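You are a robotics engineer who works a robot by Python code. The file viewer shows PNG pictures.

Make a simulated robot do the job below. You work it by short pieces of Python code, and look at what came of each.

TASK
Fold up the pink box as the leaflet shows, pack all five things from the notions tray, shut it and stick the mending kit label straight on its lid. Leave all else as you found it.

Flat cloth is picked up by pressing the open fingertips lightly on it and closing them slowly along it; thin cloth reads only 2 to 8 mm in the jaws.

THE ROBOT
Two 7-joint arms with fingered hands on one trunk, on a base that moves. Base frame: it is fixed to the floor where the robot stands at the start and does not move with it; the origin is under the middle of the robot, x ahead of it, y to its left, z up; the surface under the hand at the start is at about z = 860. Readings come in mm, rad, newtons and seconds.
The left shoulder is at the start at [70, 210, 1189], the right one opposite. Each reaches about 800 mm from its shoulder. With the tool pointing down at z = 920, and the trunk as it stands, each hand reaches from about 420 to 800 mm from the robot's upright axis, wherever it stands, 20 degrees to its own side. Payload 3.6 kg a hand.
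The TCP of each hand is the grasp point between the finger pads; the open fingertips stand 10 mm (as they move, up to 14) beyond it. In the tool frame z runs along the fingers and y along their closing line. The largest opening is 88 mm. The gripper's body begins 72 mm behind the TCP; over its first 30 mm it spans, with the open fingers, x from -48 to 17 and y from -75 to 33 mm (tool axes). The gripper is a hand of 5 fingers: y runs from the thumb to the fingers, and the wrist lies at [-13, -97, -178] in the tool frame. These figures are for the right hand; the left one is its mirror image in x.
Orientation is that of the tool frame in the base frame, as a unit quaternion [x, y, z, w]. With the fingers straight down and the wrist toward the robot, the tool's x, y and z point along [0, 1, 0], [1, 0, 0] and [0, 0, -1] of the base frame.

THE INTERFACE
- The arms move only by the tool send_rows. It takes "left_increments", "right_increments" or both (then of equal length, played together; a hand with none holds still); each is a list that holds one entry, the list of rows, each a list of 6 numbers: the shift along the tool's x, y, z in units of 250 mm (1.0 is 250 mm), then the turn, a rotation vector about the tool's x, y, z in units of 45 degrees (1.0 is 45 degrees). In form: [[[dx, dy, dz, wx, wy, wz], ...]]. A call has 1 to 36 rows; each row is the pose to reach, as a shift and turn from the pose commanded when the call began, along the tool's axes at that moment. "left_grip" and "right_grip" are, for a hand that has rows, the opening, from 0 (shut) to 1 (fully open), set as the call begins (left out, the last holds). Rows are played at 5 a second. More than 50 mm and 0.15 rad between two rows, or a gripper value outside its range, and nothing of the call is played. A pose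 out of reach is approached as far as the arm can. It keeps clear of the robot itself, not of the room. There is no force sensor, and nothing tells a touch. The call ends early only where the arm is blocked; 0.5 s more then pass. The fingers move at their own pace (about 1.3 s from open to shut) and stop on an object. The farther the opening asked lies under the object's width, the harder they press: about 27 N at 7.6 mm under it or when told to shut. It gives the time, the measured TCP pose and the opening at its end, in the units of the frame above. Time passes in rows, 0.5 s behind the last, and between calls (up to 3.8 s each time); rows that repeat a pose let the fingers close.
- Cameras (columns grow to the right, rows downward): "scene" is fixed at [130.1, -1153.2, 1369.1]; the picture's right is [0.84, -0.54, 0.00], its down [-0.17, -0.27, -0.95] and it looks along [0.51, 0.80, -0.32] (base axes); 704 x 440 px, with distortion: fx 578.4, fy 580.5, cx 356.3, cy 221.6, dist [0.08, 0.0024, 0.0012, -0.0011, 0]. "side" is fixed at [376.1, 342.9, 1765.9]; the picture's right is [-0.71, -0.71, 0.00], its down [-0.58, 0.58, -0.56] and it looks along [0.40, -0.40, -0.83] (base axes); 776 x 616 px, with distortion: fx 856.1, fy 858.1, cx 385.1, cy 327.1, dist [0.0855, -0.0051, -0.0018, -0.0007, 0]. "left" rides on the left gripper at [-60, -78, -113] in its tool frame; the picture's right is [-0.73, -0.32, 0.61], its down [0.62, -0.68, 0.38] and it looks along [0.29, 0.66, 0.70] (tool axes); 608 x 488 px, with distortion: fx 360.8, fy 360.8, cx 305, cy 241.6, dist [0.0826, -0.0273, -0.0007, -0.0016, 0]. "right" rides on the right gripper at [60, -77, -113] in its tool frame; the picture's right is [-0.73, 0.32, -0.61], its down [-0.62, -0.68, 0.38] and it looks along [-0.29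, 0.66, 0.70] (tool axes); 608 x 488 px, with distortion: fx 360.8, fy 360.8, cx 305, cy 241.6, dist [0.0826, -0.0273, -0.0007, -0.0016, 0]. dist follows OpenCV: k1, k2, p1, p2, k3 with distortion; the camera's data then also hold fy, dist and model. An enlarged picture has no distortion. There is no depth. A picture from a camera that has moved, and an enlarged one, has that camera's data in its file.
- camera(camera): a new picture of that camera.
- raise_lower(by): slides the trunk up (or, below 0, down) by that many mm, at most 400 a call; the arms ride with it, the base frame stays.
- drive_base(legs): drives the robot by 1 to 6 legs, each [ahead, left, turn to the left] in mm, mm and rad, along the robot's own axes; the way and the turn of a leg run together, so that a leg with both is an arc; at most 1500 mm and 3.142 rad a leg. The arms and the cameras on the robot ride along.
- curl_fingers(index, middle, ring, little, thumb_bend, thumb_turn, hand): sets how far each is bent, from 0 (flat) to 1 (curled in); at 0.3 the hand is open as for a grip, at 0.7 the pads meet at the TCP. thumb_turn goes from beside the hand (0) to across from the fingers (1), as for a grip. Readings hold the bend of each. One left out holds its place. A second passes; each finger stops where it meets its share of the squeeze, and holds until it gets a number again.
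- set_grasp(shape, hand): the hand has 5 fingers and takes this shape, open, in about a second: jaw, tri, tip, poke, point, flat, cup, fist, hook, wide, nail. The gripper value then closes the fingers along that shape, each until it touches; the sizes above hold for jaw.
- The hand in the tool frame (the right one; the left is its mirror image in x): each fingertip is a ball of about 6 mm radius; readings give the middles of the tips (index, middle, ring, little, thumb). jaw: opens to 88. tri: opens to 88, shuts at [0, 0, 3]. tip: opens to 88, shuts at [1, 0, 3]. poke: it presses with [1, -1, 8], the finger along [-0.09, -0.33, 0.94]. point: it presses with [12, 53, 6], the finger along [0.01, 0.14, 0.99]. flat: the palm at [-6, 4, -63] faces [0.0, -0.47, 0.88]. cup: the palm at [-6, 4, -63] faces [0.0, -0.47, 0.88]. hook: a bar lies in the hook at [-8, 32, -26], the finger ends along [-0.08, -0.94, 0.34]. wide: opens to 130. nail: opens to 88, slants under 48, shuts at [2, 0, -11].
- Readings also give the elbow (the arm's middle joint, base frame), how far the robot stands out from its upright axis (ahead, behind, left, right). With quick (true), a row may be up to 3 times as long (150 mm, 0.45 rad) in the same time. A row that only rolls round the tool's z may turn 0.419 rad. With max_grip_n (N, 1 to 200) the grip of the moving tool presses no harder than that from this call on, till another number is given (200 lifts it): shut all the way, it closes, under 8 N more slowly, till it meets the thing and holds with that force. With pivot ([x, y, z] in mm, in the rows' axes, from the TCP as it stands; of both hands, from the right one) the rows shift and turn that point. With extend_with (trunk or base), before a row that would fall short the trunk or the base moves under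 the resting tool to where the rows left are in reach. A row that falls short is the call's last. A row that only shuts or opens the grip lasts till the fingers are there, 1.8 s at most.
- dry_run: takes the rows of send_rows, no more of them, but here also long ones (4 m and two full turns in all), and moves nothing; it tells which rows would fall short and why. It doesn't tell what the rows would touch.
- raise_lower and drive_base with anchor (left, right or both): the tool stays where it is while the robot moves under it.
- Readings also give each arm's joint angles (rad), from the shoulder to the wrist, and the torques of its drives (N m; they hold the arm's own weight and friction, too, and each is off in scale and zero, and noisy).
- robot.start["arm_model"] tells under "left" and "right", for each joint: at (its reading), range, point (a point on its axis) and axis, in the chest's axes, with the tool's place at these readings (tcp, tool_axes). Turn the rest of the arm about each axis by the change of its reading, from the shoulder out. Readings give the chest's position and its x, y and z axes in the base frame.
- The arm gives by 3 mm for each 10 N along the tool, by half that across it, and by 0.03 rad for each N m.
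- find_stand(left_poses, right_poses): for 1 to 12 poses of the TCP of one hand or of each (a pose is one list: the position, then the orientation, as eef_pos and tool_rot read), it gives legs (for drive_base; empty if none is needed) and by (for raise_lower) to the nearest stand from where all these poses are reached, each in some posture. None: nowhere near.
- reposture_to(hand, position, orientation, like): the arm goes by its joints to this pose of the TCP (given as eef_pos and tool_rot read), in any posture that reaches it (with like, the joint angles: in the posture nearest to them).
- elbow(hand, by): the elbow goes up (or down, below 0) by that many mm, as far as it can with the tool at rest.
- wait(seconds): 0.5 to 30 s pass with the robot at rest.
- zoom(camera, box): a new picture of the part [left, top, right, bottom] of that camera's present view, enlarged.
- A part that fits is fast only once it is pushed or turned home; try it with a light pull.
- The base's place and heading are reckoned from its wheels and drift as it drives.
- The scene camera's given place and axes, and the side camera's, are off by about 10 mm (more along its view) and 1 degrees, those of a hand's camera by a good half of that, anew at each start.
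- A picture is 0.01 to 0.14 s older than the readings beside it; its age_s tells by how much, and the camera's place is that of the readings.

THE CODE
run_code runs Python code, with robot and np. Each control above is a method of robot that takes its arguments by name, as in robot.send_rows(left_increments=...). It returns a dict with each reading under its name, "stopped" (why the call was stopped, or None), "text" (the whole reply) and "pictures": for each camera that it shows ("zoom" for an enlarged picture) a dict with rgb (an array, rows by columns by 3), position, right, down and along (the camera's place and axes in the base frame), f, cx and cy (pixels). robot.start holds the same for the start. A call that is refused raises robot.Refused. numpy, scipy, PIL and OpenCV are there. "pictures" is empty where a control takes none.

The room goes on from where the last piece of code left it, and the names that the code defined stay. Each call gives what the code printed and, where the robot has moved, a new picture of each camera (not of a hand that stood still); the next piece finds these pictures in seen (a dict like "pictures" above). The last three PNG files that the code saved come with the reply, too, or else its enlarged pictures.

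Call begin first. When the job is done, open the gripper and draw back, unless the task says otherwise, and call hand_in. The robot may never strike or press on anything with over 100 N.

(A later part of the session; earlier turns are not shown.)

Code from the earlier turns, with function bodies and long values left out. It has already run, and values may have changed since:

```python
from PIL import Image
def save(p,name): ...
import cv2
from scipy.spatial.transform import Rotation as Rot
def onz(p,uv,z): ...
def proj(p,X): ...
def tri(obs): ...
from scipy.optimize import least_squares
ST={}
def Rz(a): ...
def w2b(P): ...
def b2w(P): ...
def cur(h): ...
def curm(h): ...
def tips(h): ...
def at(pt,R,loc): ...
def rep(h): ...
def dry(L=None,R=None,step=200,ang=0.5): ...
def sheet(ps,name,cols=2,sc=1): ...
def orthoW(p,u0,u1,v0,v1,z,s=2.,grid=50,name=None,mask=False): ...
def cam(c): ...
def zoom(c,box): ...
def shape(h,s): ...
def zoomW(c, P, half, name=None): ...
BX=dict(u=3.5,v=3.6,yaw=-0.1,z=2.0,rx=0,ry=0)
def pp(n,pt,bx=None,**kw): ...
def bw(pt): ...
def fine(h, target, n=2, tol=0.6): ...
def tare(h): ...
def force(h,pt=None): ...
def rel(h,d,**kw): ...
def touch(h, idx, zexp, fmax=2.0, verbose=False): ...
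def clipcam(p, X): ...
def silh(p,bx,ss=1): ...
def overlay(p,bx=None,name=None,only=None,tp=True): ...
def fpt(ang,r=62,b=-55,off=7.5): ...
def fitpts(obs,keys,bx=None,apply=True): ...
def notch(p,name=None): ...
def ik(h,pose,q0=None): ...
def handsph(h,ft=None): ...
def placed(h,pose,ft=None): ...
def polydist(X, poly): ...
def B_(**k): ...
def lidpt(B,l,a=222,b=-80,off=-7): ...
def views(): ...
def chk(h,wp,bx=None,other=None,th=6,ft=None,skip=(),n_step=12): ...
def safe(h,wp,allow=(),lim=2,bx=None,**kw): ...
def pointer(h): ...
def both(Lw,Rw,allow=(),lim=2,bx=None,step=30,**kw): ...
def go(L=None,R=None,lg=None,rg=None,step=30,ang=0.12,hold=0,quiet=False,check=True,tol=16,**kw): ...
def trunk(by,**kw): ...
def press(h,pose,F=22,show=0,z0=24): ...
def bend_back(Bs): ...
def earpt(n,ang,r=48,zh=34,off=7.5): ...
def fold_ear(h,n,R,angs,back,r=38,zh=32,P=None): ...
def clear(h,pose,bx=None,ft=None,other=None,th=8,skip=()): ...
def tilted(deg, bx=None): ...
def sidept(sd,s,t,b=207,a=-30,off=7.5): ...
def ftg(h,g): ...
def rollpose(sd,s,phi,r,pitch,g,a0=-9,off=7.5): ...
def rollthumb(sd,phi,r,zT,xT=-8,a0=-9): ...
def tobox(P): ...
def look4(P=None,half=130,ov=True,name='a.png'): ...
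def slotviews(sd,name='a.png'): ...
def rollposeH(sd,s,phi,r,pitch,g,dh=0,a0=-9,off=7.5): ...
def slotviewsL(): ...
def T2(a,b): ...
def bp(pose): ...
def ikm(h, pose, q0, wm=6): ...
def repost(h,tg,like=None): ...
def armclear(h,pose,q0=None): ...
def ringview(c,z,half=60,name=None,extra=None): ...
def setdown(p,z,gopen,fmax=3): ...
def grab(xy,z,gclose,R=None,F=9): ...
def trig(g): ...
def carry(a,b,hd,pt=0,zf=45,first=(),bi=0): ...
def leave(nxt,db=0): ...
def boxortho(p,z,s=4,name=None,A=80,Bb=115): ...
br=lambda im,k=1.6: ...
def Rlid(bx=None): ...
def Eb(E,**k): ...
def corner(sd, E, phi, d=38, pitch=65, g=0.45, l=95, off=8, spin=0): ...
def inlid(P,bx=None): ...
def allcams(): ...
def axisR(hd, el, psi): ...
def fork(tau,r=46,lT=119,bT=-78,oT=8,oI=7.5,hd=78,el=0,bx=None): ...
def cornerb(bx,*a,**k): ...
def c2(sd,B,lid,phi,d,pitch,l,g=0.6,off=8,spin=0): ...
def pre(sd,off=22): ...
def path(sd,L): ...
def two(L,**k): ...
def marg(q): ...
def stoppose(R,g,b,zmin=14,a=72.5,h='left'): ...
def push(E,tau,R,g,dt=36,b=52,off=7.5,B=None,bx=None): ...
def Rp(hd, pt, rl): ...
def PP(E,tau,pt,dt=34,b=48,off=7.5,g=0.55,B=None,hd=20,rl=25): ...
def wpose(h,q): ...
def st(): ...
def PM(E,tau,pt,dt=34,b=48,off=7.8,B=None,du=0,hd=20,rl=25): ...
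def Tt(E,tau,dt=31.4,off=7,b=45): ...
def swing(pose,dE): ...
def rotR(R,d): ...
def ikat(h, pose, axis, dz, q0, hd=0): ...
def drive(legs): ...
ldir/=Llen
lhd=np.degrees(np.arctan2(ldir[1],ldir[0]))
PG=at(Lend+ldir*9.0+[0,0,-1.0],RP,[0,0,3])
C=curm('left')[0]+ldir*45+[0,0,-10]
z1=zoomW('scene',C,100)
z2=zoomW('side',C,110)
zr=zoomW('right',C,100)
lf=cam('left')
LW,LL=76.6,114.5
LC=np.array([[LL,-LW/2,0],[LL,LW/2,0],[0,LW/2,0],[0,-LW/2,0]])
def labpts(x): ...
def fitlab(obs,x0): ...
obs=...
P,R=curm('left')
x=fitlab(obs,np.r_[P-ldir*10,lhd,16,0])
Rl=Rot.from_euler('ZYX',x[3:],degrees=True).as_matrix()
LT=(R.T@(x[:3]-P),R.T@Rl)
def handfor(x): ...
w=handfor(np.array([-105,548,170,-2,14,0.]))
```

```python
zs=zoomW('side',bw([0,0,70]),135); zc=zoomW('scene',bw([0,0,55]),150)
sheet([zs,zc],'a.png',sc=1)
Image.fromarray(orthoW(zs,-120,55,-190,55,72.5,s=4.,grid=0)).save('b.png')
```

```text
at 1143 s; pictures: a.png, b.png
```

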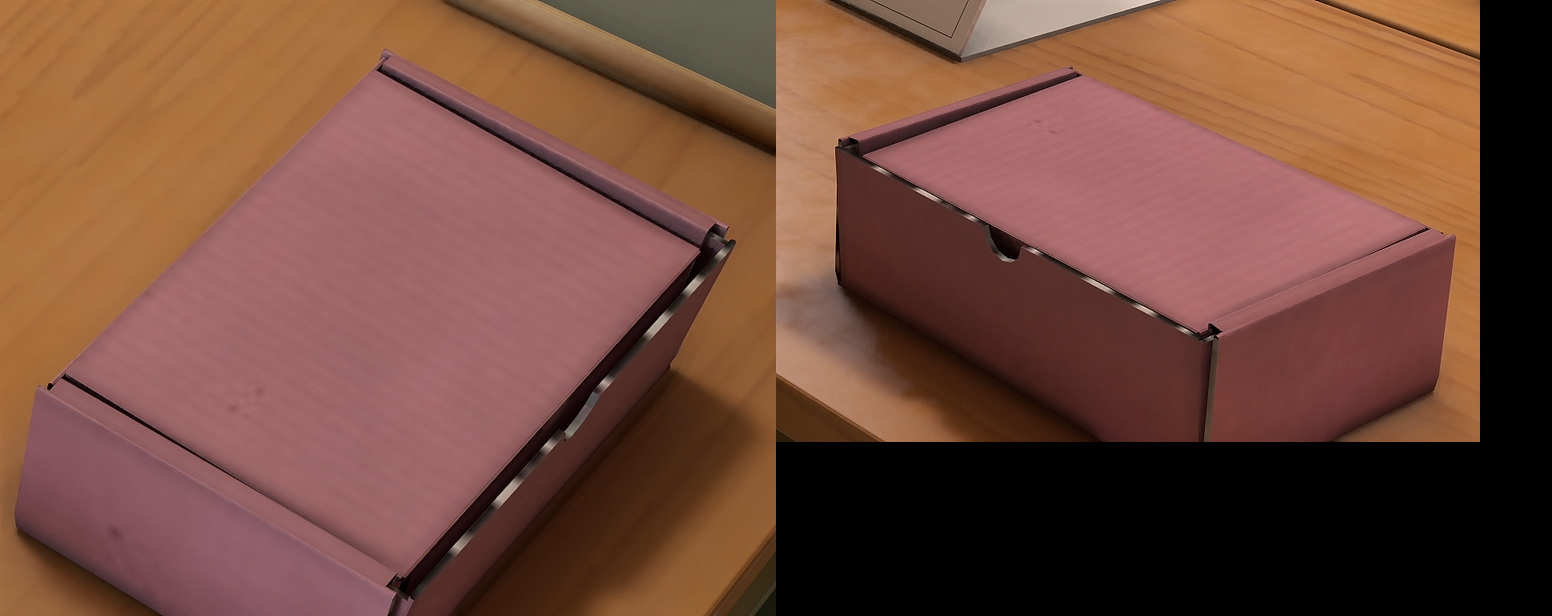

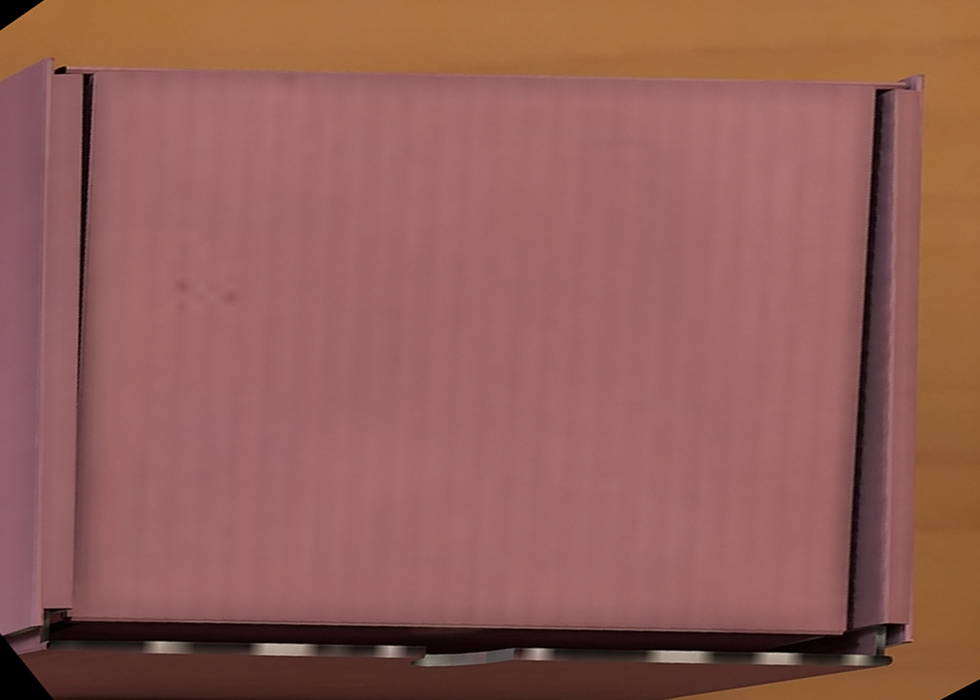

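```python
for n,a,b in (('back right',(376,69),(1427-776,230)),('back left',(66,374),(1080-776,75)),('front right',(699,251),(1197-776,331)),('wall BL',(38,386),(1070-776,67)),('wall BR',(385,49),(1454-776,236))):
    X,e=tri([(zs,a),(zc,b)]); print(n,b2w(X),e)
BX.update(u=-34.2,v=-65.7,yaw=-1.05,B=90.5,lid=91.3,tuck=88,F=85)
print(pp('lid',[139.5,-97,-1.5]),pp('lid',[275,-97,-1.5]))
FE=np.array([22.3,-86.4,72.3]); LY=-1.05
def labx(tilt,dz=0,fe=None,yaw=None):
    fe=FE if fe is None else fe; yaw=LY if yaw is None else yaw
    Rl=Rot.from_euler('ZYX',[yaw,tilt,0],degrees=True).as_matrix()
    return np.r_[fe+[0,0,dz]-Rl@[LL,0,0],yaw,tilt,0]
go(L=[handfor(np.array([-105,548,170,LY,14,0.]))],step=15,ang=0.06)
drive([[0,-655,0]])
rep('left');rep('right')
C=curm('left')[0]+[45,0,-30]
sheet([zoomW('side',C,150),zoomW('scene',C,170)],'a.png')
```

```text
back right [  33.3 -165.1   71.5] [0.1, 0.1]
back left [36.1 32.  72.5] [0.1, 0.1]
front right [-101.8 -160.2   68.1] [0.3, 0.3]
wall BL [40.4 42.4 72.1] [0.3, 0.3]
wall BR [  36.2 -175.9   72.1] [0.0, 0.0]
[  32.5 -163.9   73.9] [-102.9 -161.5   68.9]
left P [-100.6  549.4  168.2] err [-0.9  1.1  0.9] rerr [ 0.3  0.1 -0.1] w 0.2 q [0.49, 0.2, -0.89, 1.57, 1.62, 0.88, -1.4] elb [-491.2  780.4   85.9]
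None [-730.6 -127.     0. ] -1.2579714028487556
left P [-109.1 -126.9  167.9] err [0. 0. 0.] rerr [0. 0. 0.] w 0.2 q [0.49, 0.2, -0.89, 1.57, 1.62, 0.88, -1.4] elb [-493.8  111.9   82.2]
right P [-272.9 -327.6  200.5] err [0. 0. 0.] rerr [0. 0. 0.] w 47.5 q [2.0, 1.22, -1.98, 2.17, 1.53, -0.81, 0.67] elb [-546.3 -624.   392.8]
at 1150 s; pictures: scene, right, left, side, a.png
```

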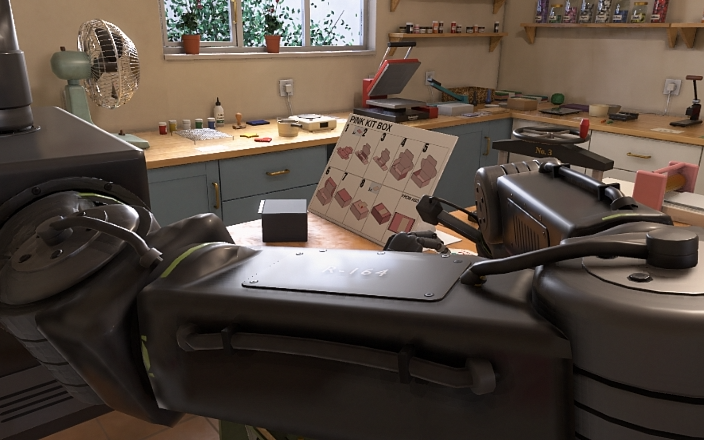

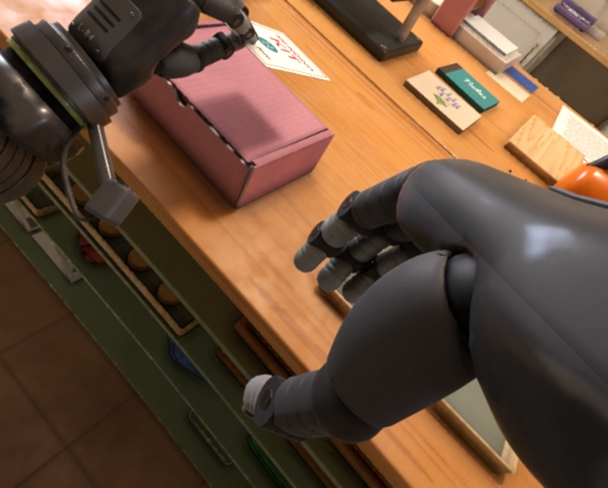

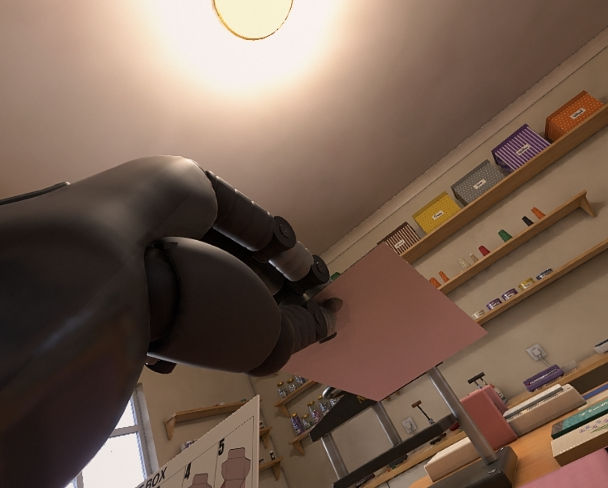

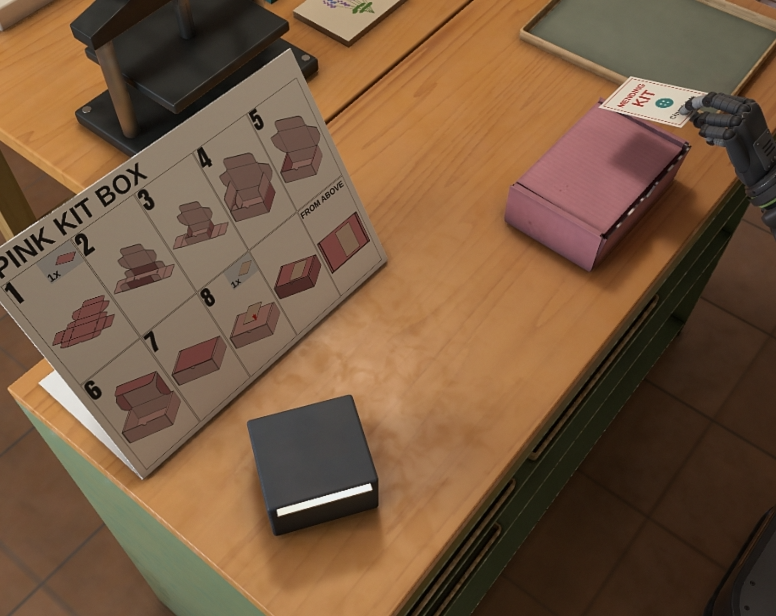

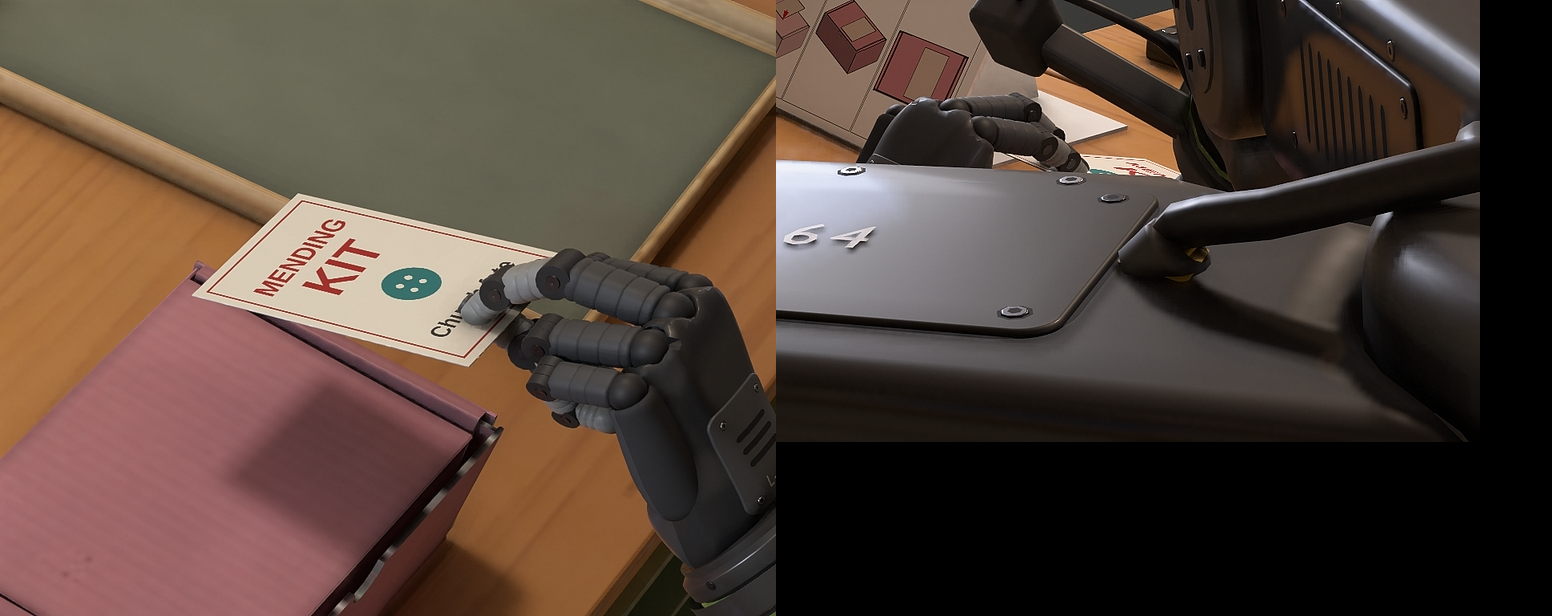

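```python
shape('right','poke'); PKF=np.array(ST['right_fingertips'],float)
WL=handfor(labx(14)); print(WL[0],clear('left',WL,th=15))
SL=placed('left',WL)
PPT=FE+[-10,0,2.4+6.5]
q0=np.array(ST['right_joint angles'])
for hd in (30,45,60):
  for pt in (15,25,35):
    for rl in (0,15):
        w=at(PPT,Rp(hd,pt,rl),PKF[0]); q,e=ikm('right',w,q0)
        print(hd,pt,rl,np.round(q,2).tolist(),round(e,1),round(marg(q),2),clear('right',w,other=SL,th=14))
```

```text
right poke [0.7, 0.9, 0.92, 0.91, 1.0, 0.93] [[1.6, 4.3, 2.8], [-6.6, -1.7, -34.9], [-21.2, -4.7, -42.8], [-32.0, -7.2, -46.3], [9.8, 1.1, -32.6]] 0.0
[-83.5 -84.1  97.3] ['thumb-F 7', 'thumb-lid 13', 'thumb-tuck 13']
30 15 0 [1.33, -0.11, -1.39, 0.42, 1.27, -0.53, 0.01] 0.0 0.29 ['idx-lid 2']
30 15 15 [1.34, -0.15, -1.43, 0.19, 2.0, -0.56, -0.52] 9.2 0.16 ['idx-lid 2']
30 25 0 [1.26, 0.04, -1.43, 0.72, 0.9, -0.37, 0.42] 0.0 0.44 ['idx-lid 2', 'cam-otherhand -2']
30 25 15 [1.21, -0.06, -1.04, 0.4, 1.69, -0.47, -0.6] 0.0 0.34 ['idx-lid 2']
30 35 0 [1.14, 0.09, -1.29, 0.82, 0.38, -0.25, 0.76] 0.0 0.49 ['idx-lid 2', 'thumb-lid 14', 'cam-otherhand -14']
30 35 15 [1.31, 0.05, -1.79, 0.57, 0.27, 0.21, 1.51] 0.0 0.45 ['idx-lid 2']
45 15 0 [1.36, -0.17, -1.51, 0.19, 2.03, -0.58, -0.77] 10.3 0.16 ['idx-lid 2']
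45 15 15 [1.33, -0.12, -1.3, 0.19, 2.08, -0.71, -0.84] 31.3 0.16 ['idx-lid 2']
45 25 0 [1.24, -0.1, -1.02, 0.33, 1.7, -0.52, -0.91] 0.0 0.29 ['idx-lid 2']
45 25 15 [1.3, -0.1, -1.38, 0.19, 2.43, -0.65, -1.12] 22.5 0.16 ['idx-lid 2']
45 35 0 [1.32, 0.03, -1.77, 0.53, 0.03, 0.26, 1.5] 0.0 0.43 ['idx-lid 2', 'thumb-lid 14']
45 35 15 [1.22, -0.09, -1.02, 0.19, 2.35, -0.66, -1.39] 18.5 0.16 ['idx-lid 2']
60 15 0 [1.36, -0.14, -1.5, 0.19, 2.23, -0.71, -1.13] 30.0 0.16 ['idx-lid 2']
60 15 15 [1.34, -0.1, -1.27, 0.19, 2.13, -0.85, -1.07] 56.4 0.16 ['idx-lid 2']
60 25 0 [1.3, -0.11, -1.28, 0.19, 2.27, -0.69, -1.35] 22.8 0.16 ['idx-lid 2']
60 25 15 [1.31, -0.08, -1.37, 0.19, 2.46, -0.81, -1.28] 50.9 0.16 ['idx-lid 2']
60 35 0 [1.25, -0.09, -1.23, 0.19, 2.53, -0.69, -1.61] 20.0 0.16 ['idx-lid 2', 'thumb-lid 13']
60 35 15 [1.34, -0.07, -2.17, 0.19, 0.44, 0.82, 1.54] 49.1 0.16 ['idx-lid 2']
at 1152 s; pictures: scene, right, side
```

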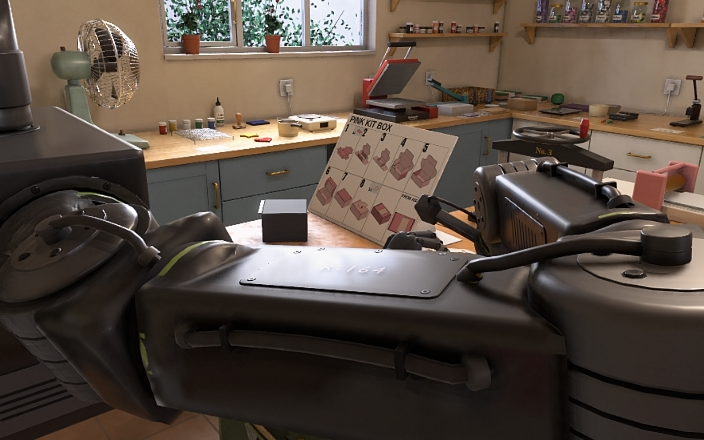

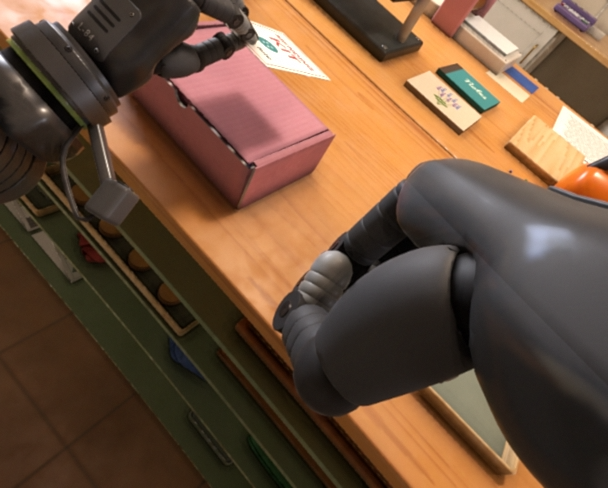

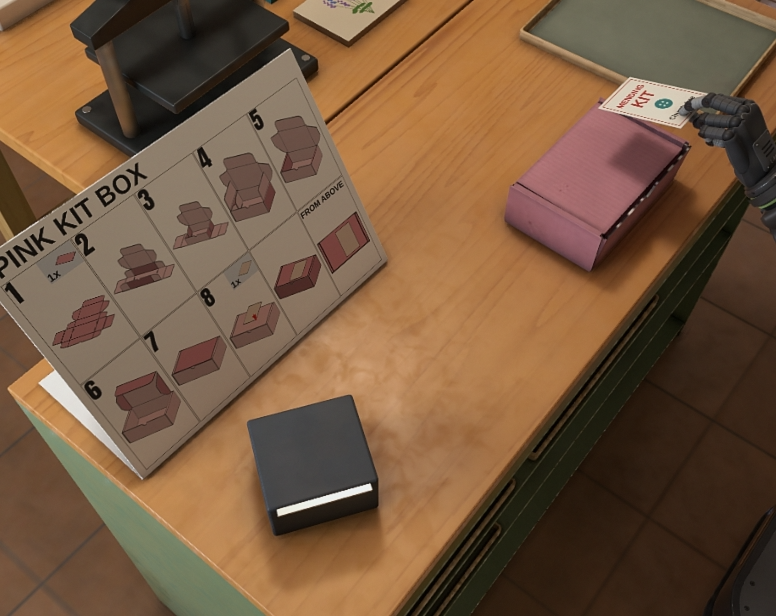

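```python
drive([[55,0,0]])
RK=Rp(45,22,8)
wl=[handfor(labx(14,50)),handfor(labx(14,14))]
wr=[(np.array([-60,-290,190.]),Rp(40,15,10)),at(PPT+[5,-95,75],RK,PKF[0])]
print(dry(L=wl+[WL]).split('\n')[0]); print(dry(R=wr+[at(PPT+[0,0,20],RK,PKF[0]),at(PPT,RK,PKF[0])]).split('\n')[0])
print(clear('right',at(PPT,RK,PKF[0]),other=SL,th=25))
safe('left',wl,step=15,hold=1)
safe('right',wr,step=30,hold=1)
C=FE+[-55,0,10]
z2=zoomW('side',C,135); zr=cam('right'); z1=zoomW('scene',C,150); lf=cam('left')
sheet([z2,zr,z1,lf],'a.png')
```

```text
None [-674.9 -132.5    0. ] -1.028788284796426
every row is in reach
every row is in reach
['idx-B 18', 'idx-lid 2', 'thumb-lid 22']
left P [-84.2 -86.5 113.3] err [-0.7 -2.3  2. ] rerr [ 0.1 -0.1  0.3] w 0.2 q [0.37, 0.3, -0.91, 1.58, 1.48, 0.96, -1.23] elb [-472.7  146.7   71.2]
right P [  14.6 -186.2  157.8] err [-0.5  0.   0.8] rerr [ 0.  -0.1  0. ] w 0.0 q [1.46, 0.47, -1.58, 1.09, 2.05, -0.51, -0.48] elb [-327.1 -463.6  313.9]
at 1158 s; pictures: scene, right, left, side, a.png
```

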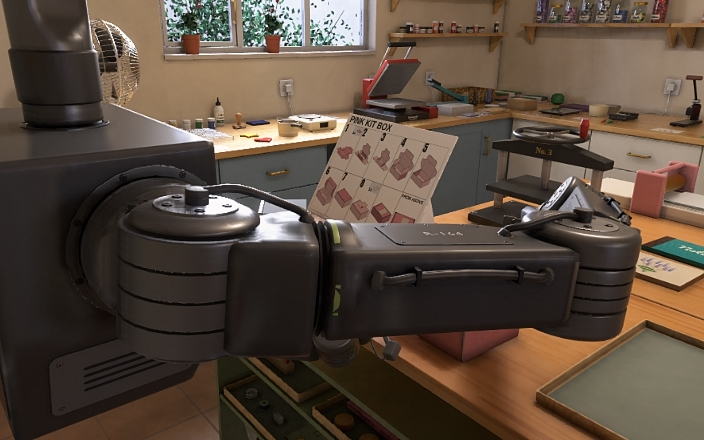

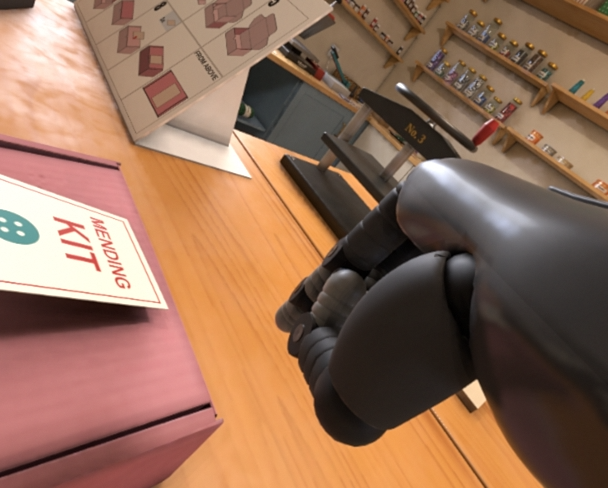

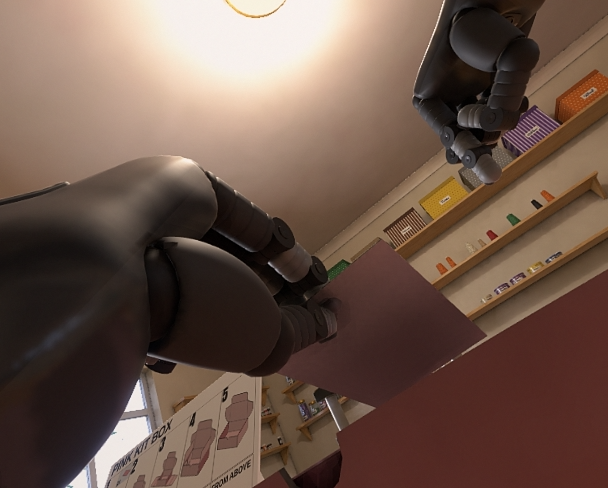

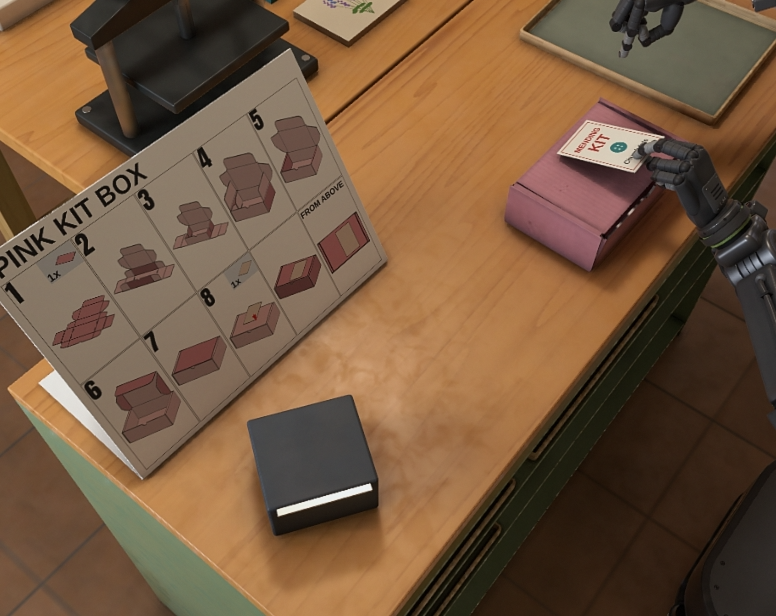

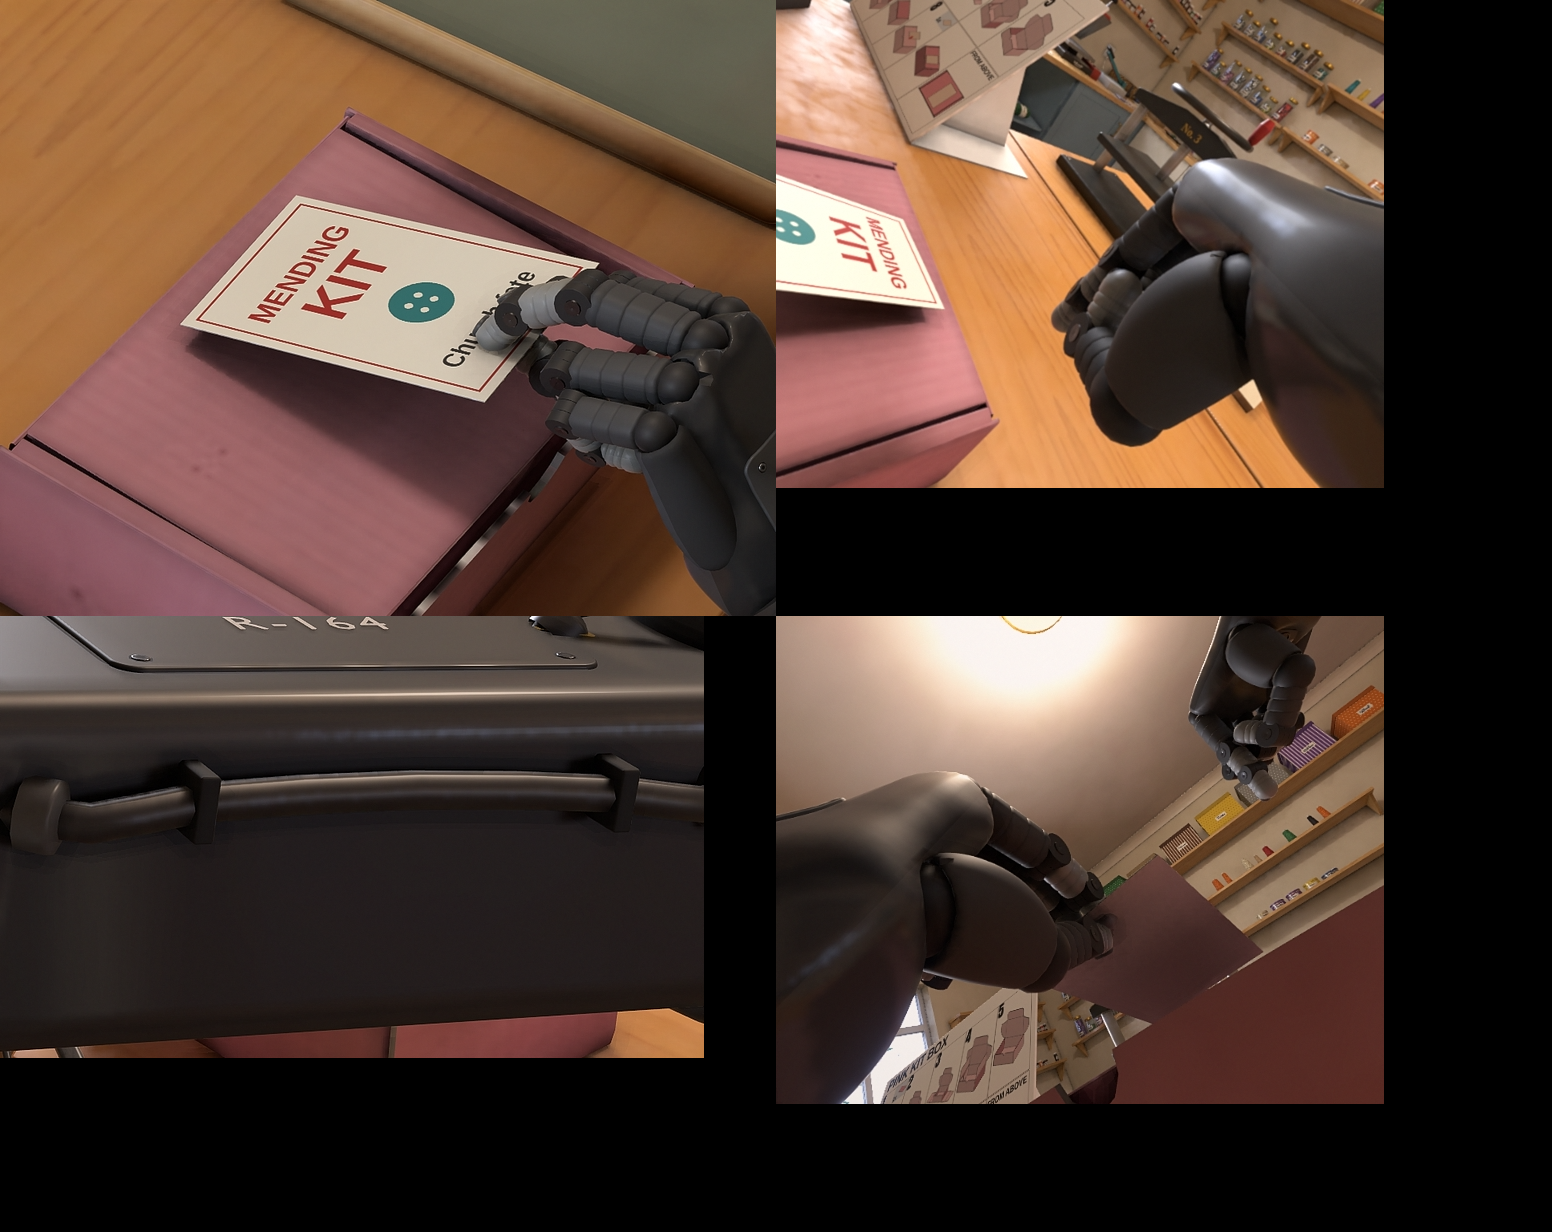

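```python
zr2=zoom('right',[0,140,330,470])
save(zr2,'a.png')
P,R=curm('left'); Rl=R@LT[1]; xk=np.r_[P+R@LT[0],Rot.from_matrix(Rl).as_euler('ZYX',degrees=True)]; print('kin',xk.round(2), 'far edge',labpts(xk)[:2].mean(0))
Ls=[(298,196),(180,324),(486,402),(600,262)]
Q=labpts(xk)
for i,uv in enumerate(Ls): print(i,b2w(onz(z2,[uv],w2b(Q[i])[2])[0])-Q[i])
for n,X in (('lid BR',[33.3,-165.1,71.5]),('lid BL',[36.1,32,72.5]),('wall BL',[40.4,42.4,72.1]),('wall BR',[36.2,-175.9,72.1]),('lab0',Q[0]),('lab1',Q[1])): print(n,proj(zr2,w2b(X))[0].round(0),proj(z2,w2b(X))[0].round(0))
```

```text
kin [-89.8 -86.5 115.6  -0.9  14.    0.1] far edge [ 21.4 -88.2  88. ]
0 [-1.3 18.4  0. ]
1 [-4.2 20.6 -0. ]
2 [-0.6 12.8 -0. ]
3 [3.2 9.6 0. ]
lid BR [315. 350.] [340. 128.]
lid BL [180.  31.] [ 28. 435.]
wall BL [182.  22.] [ -0. 447.]
wall BR [333. 373.] [349. 107.]
lab0 [269. 244.] [322. 166.]
lab1 [211. 108.] [202. 285.]
at 1158 s; pictures: a.png
```

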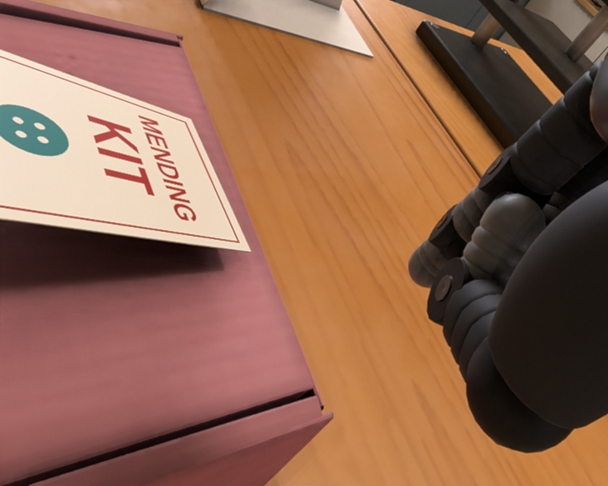

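```python
def W2R(X,d):  # true W point -> the robot's reckoned W
    c=np.array([-30,-80,0.]); return Rz(-d[2])@(np.array(X,float)-c-[d[0],d[1],0])+c
def R2W(X,d):
    c=np.array([-30,-80,0.]); return Rz(d[2])@(np.array(X,float)-c)+c+[d[0],d[1],0]
def joint(lab,box,x0,d0):
    def res(y):
        Q=labpts(y[:6]); o=[]
        for p,mov,X,uv in [(p,m,Q[i],uv) for p,m,i,uv in lab]+box:
            Xb=w2b(W2R(X,y[6:]) if mov else X); o.append((proj(p,Xb)[0]-uv)/p['f']*np.dot(Xb-p['position'],p['along']))
        return np.r_[np.ravel(o),(y[8]-d0[2])*0.5]
    s=least_squares(res,np.r_[x0,d0],loss='soft_l1'); print(np.round(s.x,2).tolist(),np.round(np.linalg.norm(s.fun[:-1].reshape(-1,2),axis=1),1).tolist()); return s.x[:6],s.x[6:]
lab=[(z2,0,i,uv) for i,uv in enumerate(Ls)]+[(zr2,1,0,(250,251)),(zr2,1,1,(190,118)),(lf,1,3,(380,238)),(lf,1,0,(487,335))]
box=[(zr2,1,[33.3,-165.1,71.5],(316,397)),(zr2,1,[36.1,32,72.5],(181,47)),(zr2,1,[40.4,42.4,72.1],(182,37)),(zr2,1,[36.2,-175.9,72.1],(332,414))]
x,DR=joint(lab,box,xk,[0,12,0])
print('far edge',labpts(x)[:2].mean(0),labpts(x))
Image.fromarray(cv2.resize(np.ascontiguousarray(lf['rgb'][200:440,280:520]),None,fx=3,fy=3,interpolation=cv2.INTER_CUBIC)).save('a.png')
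```

```text
[-88.55, -74.86, 115.72, 0.57, 17.01, -1.72, 5.46, 13.21, 1.06] [0.8, 0.5, 0.2, 0.6, 0.4, 0.4, 0.7, 1.4, 2.8, 0.7, 0.8, 0.5]
far edge [ 20.9 -73.8  82.2] [[  21.7 -112.    83.3]
 [  20.2  -35.5   81.1]
 [ -89.3  -36.6  114.6]
 [ -87.8 -113.1  116.8]]
at 1158 s; pictures: a.png
```

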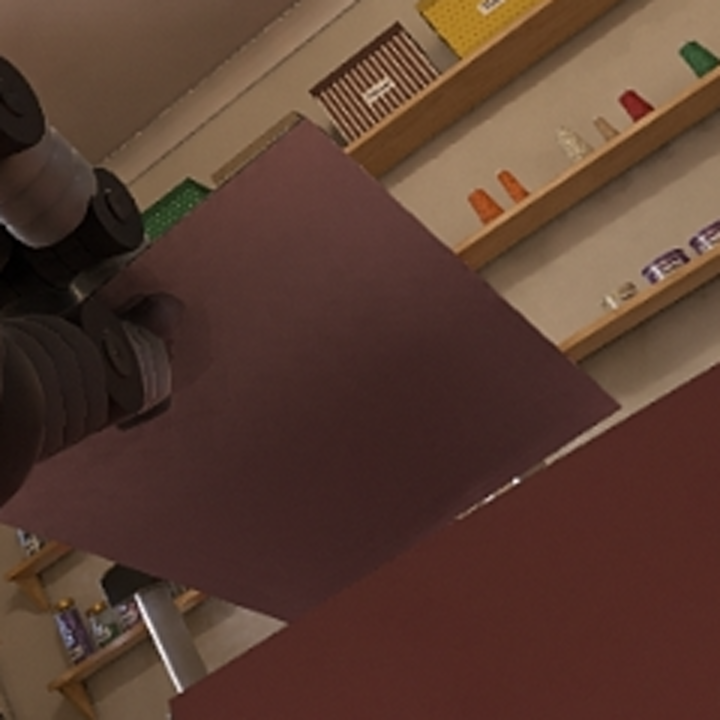

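```python
def setLT(x,d):
    global LT
    P,R=curm('left'); Rl=Rz(-d[2])@Rot.from_euler('ZYX',x[3:],degrees=True).as_matrix(); LT=(R.T@(W2R(x[:3],d)-P),R.T@Rl)
def handforT(x,d):
    return handfor(np.r_[W2R(x[:3],d),x[3]-d[2],x[4],x[5]])
setLT(x,DR); print(LT[0])
tg=handforT(labx(16,5.5),DR); print(tg[0]-cur('left')[0])
go(L=[(tg[0]+[0,0,4],tg[1]),tg],step=4,ang=0.02,hold=2); fine('left',tg,n=1,tol=1.0); rep('left')
z2=zoomW('side',C,110); zr2=zoom('right',[0,140,330,470]); lf=cam('left')
sheet([z2,zr2,cv2.resize(np.ascontiguousarray(lf['rgb'][200:400,300:520]),None,fx=3,fy=3,interpolation=cv2.INTER_CUBIC)],'a.png')
```

```text
[ -0.7   0.9 -10. ]
[ -0.3 -11.9  -4.5]
left P [-85.4 -95.4 107.6] err [-1.6  0.7  0.9] rerr [-0.  -0.1  0.1] w 0.2 q [0.4, 0.3, -0.96, 1.54, 1.45, 0.96, -1.19] elb [-468.6  143.3   74.4]
left P [-82.7 -95.9 106.3] err [-0.5  0.8  0.4] rerr [-0.1 -0.2 -0.1] w 0.2 q [0.4, 0.3, -0.96, 1.54, 1.45, 0.96, -1.18] elb [-468.6  143.3   74.4]
at 1160 s; pictures: scene, left, side, a.png
```

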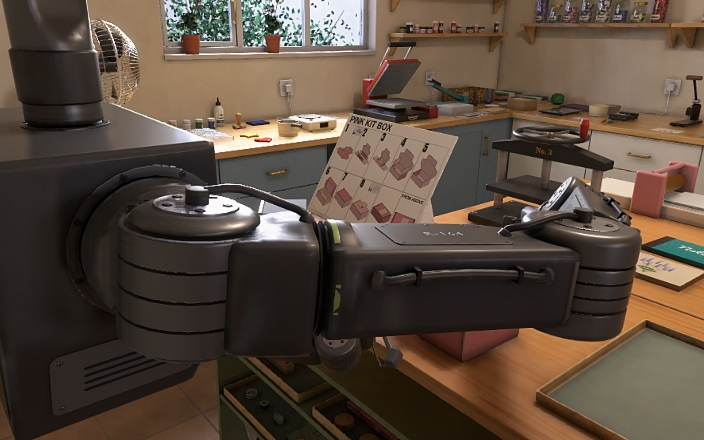

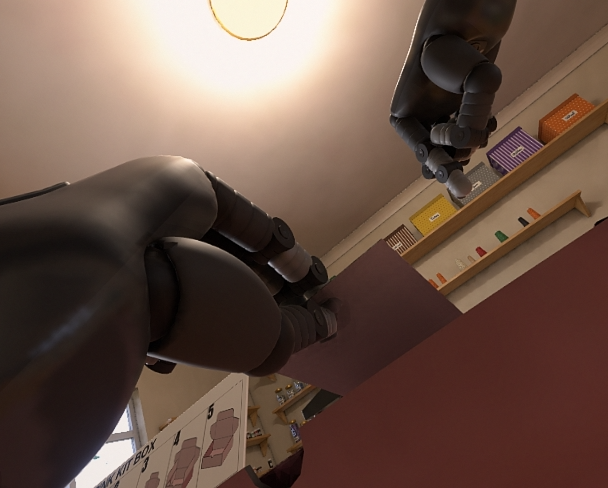

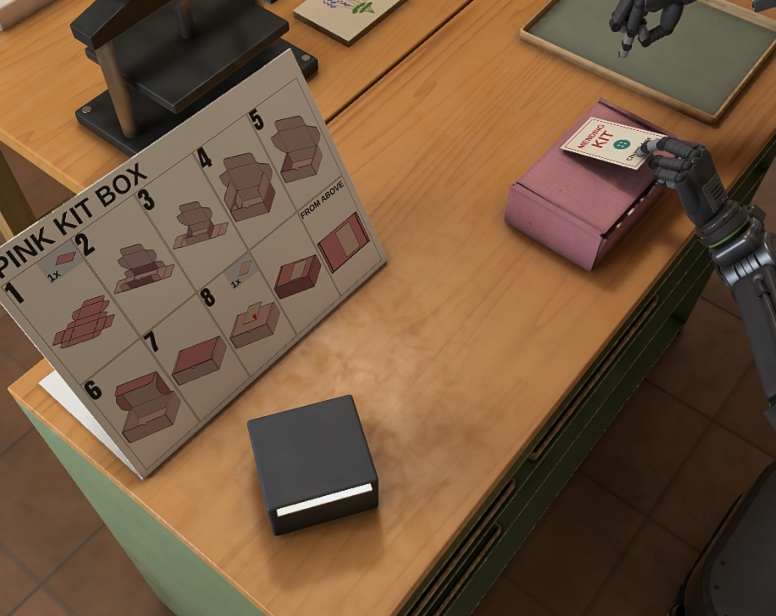

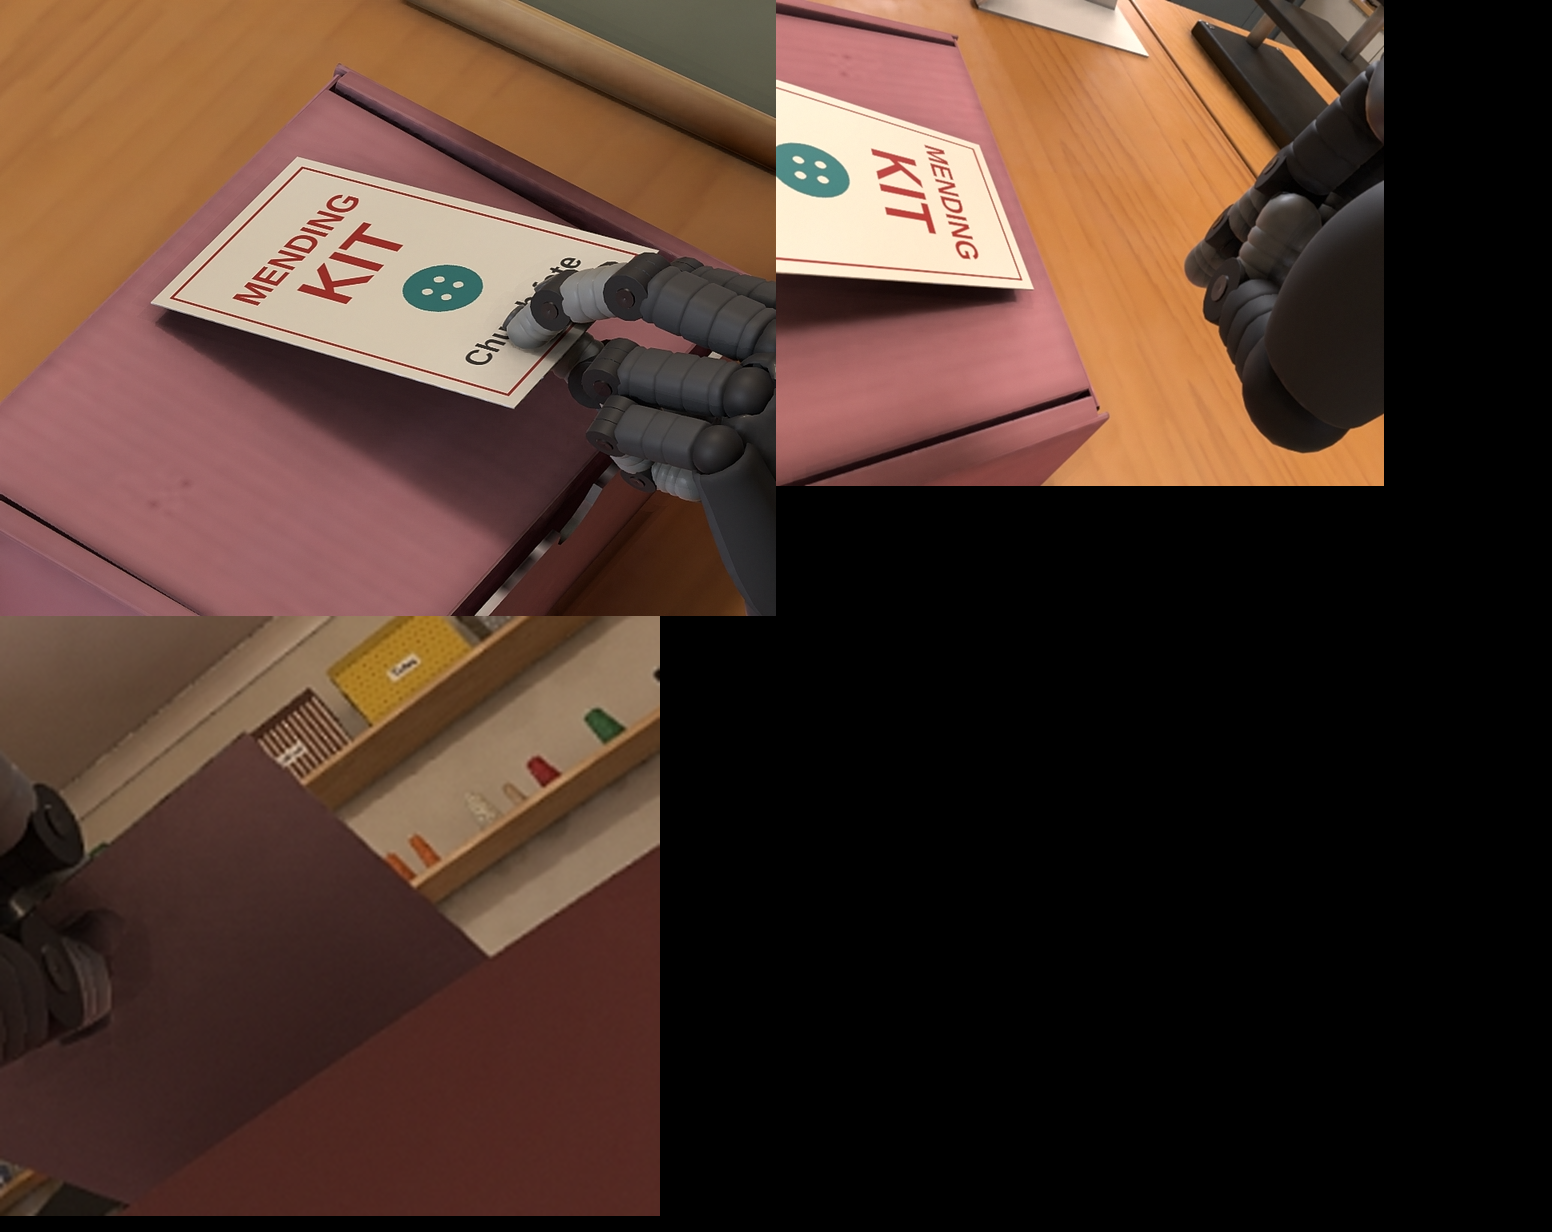

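```python
Ls=[(297,157),(151,302),(513,408),(659,250)]
lab=[(z2,0,i,uv) for i,uv in enumerate(Ls)]+[(zr2,1,0,(1034-776,289)),(zr2,1,1,(979-776,144)),(lf,1,3,(300+245/3,200+(734-616)/3))]
box=[(zr2,1,[33.3,-165.1,71.5],(1092-776,396)),(zr2,1,[36.1,32,72.5],(957-776,46)),(zr2,1,[40.4,42.4,72.1],(958-776,36)),(zr2,1,[36.2,-175.9,72.1],(1109-776,414))]
x,DR=joint(lab,box,labx(16,5.5),DR)
print('far edge',labpts(x)[:2].mean(0),labpts(x), 'target',FE)
print(b2w(onz(z2,[(331,89)],w2b([0,0,71.5])[2])[0]))
```

```text
[-87.55, -85.97, 109.74, -0.89, 15.57, -0.23, 5.41, 13.74, 0.94] [0.2, 0.3, 0.6, 0.3, 0.6, 0.2, 0.4, 1.9, 0.7, 0.3, 0.9]
far edge [ 22.7 -87.7  79. ] [[  22.2 -126.    79.2]
 [  23.3  -49.4   78.9]
 [ -87.   -47.7  109.6]
 [ -88.1 -124.3  109.9]] target [ 22.3 -86.4  72.3]
[  32.7 -165.5   71.5]
at 1160 s; pictures: none, as the robot has not moved
```

```python
setLT(x,DR)
def truepose(w): return (R2W(w[0],DR),Rz(DR[2])@w[1])
def reck(w): return (W2R(w[0],DR),Rz(-DR[2])@w[1])
off=cur('left')[0]-curm('left')[0]
for t in (15,14,13,12): print(t,clear('left',truepose(handforT(labx(t,0),DR)),th=15))
a=handforT(labx(14.5,3),DR); b=handforT(labx(14,0.0),DR)
go(L=[(a[0]+off,a[1]),(b[0]+off,b[1])],step=2,ang=0.02,hold=2); print(curm('left')[0]-b[0])
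z2=zoomW('side',C,110); zr2=zoom('right',[0,140,330,470]); lf=cam('left')
sheet([z2,zr2,lf],'a.png')
```

```text
15 ['thumb-F 6', 'thumb-lid 11', 'thumb-tuck 11']
14 ['thumb-F 4', 'thumb-lid 9', 'thumb-tuck 9']
13 ['thumb-F 3', 'thumb-lid 7', 'thumb-tuck 7']
12 ['thumb-F 0', 'thumb-lid 5', 'thumb-tuck 5']
left P [-84.3 -95.4  96. ] err [-1.  -0.3 -0.4] rerr [0.  0.1 0.5] w 0.2 q [0.4, 0.3, -0.98, 1.48, 1.39, 1.0, -1.12] elb [-463.7  144.9   76.4]
[-0.5 -1.1 -0.9]
at 1161 s; pictures: scene, left, side, a.png
```

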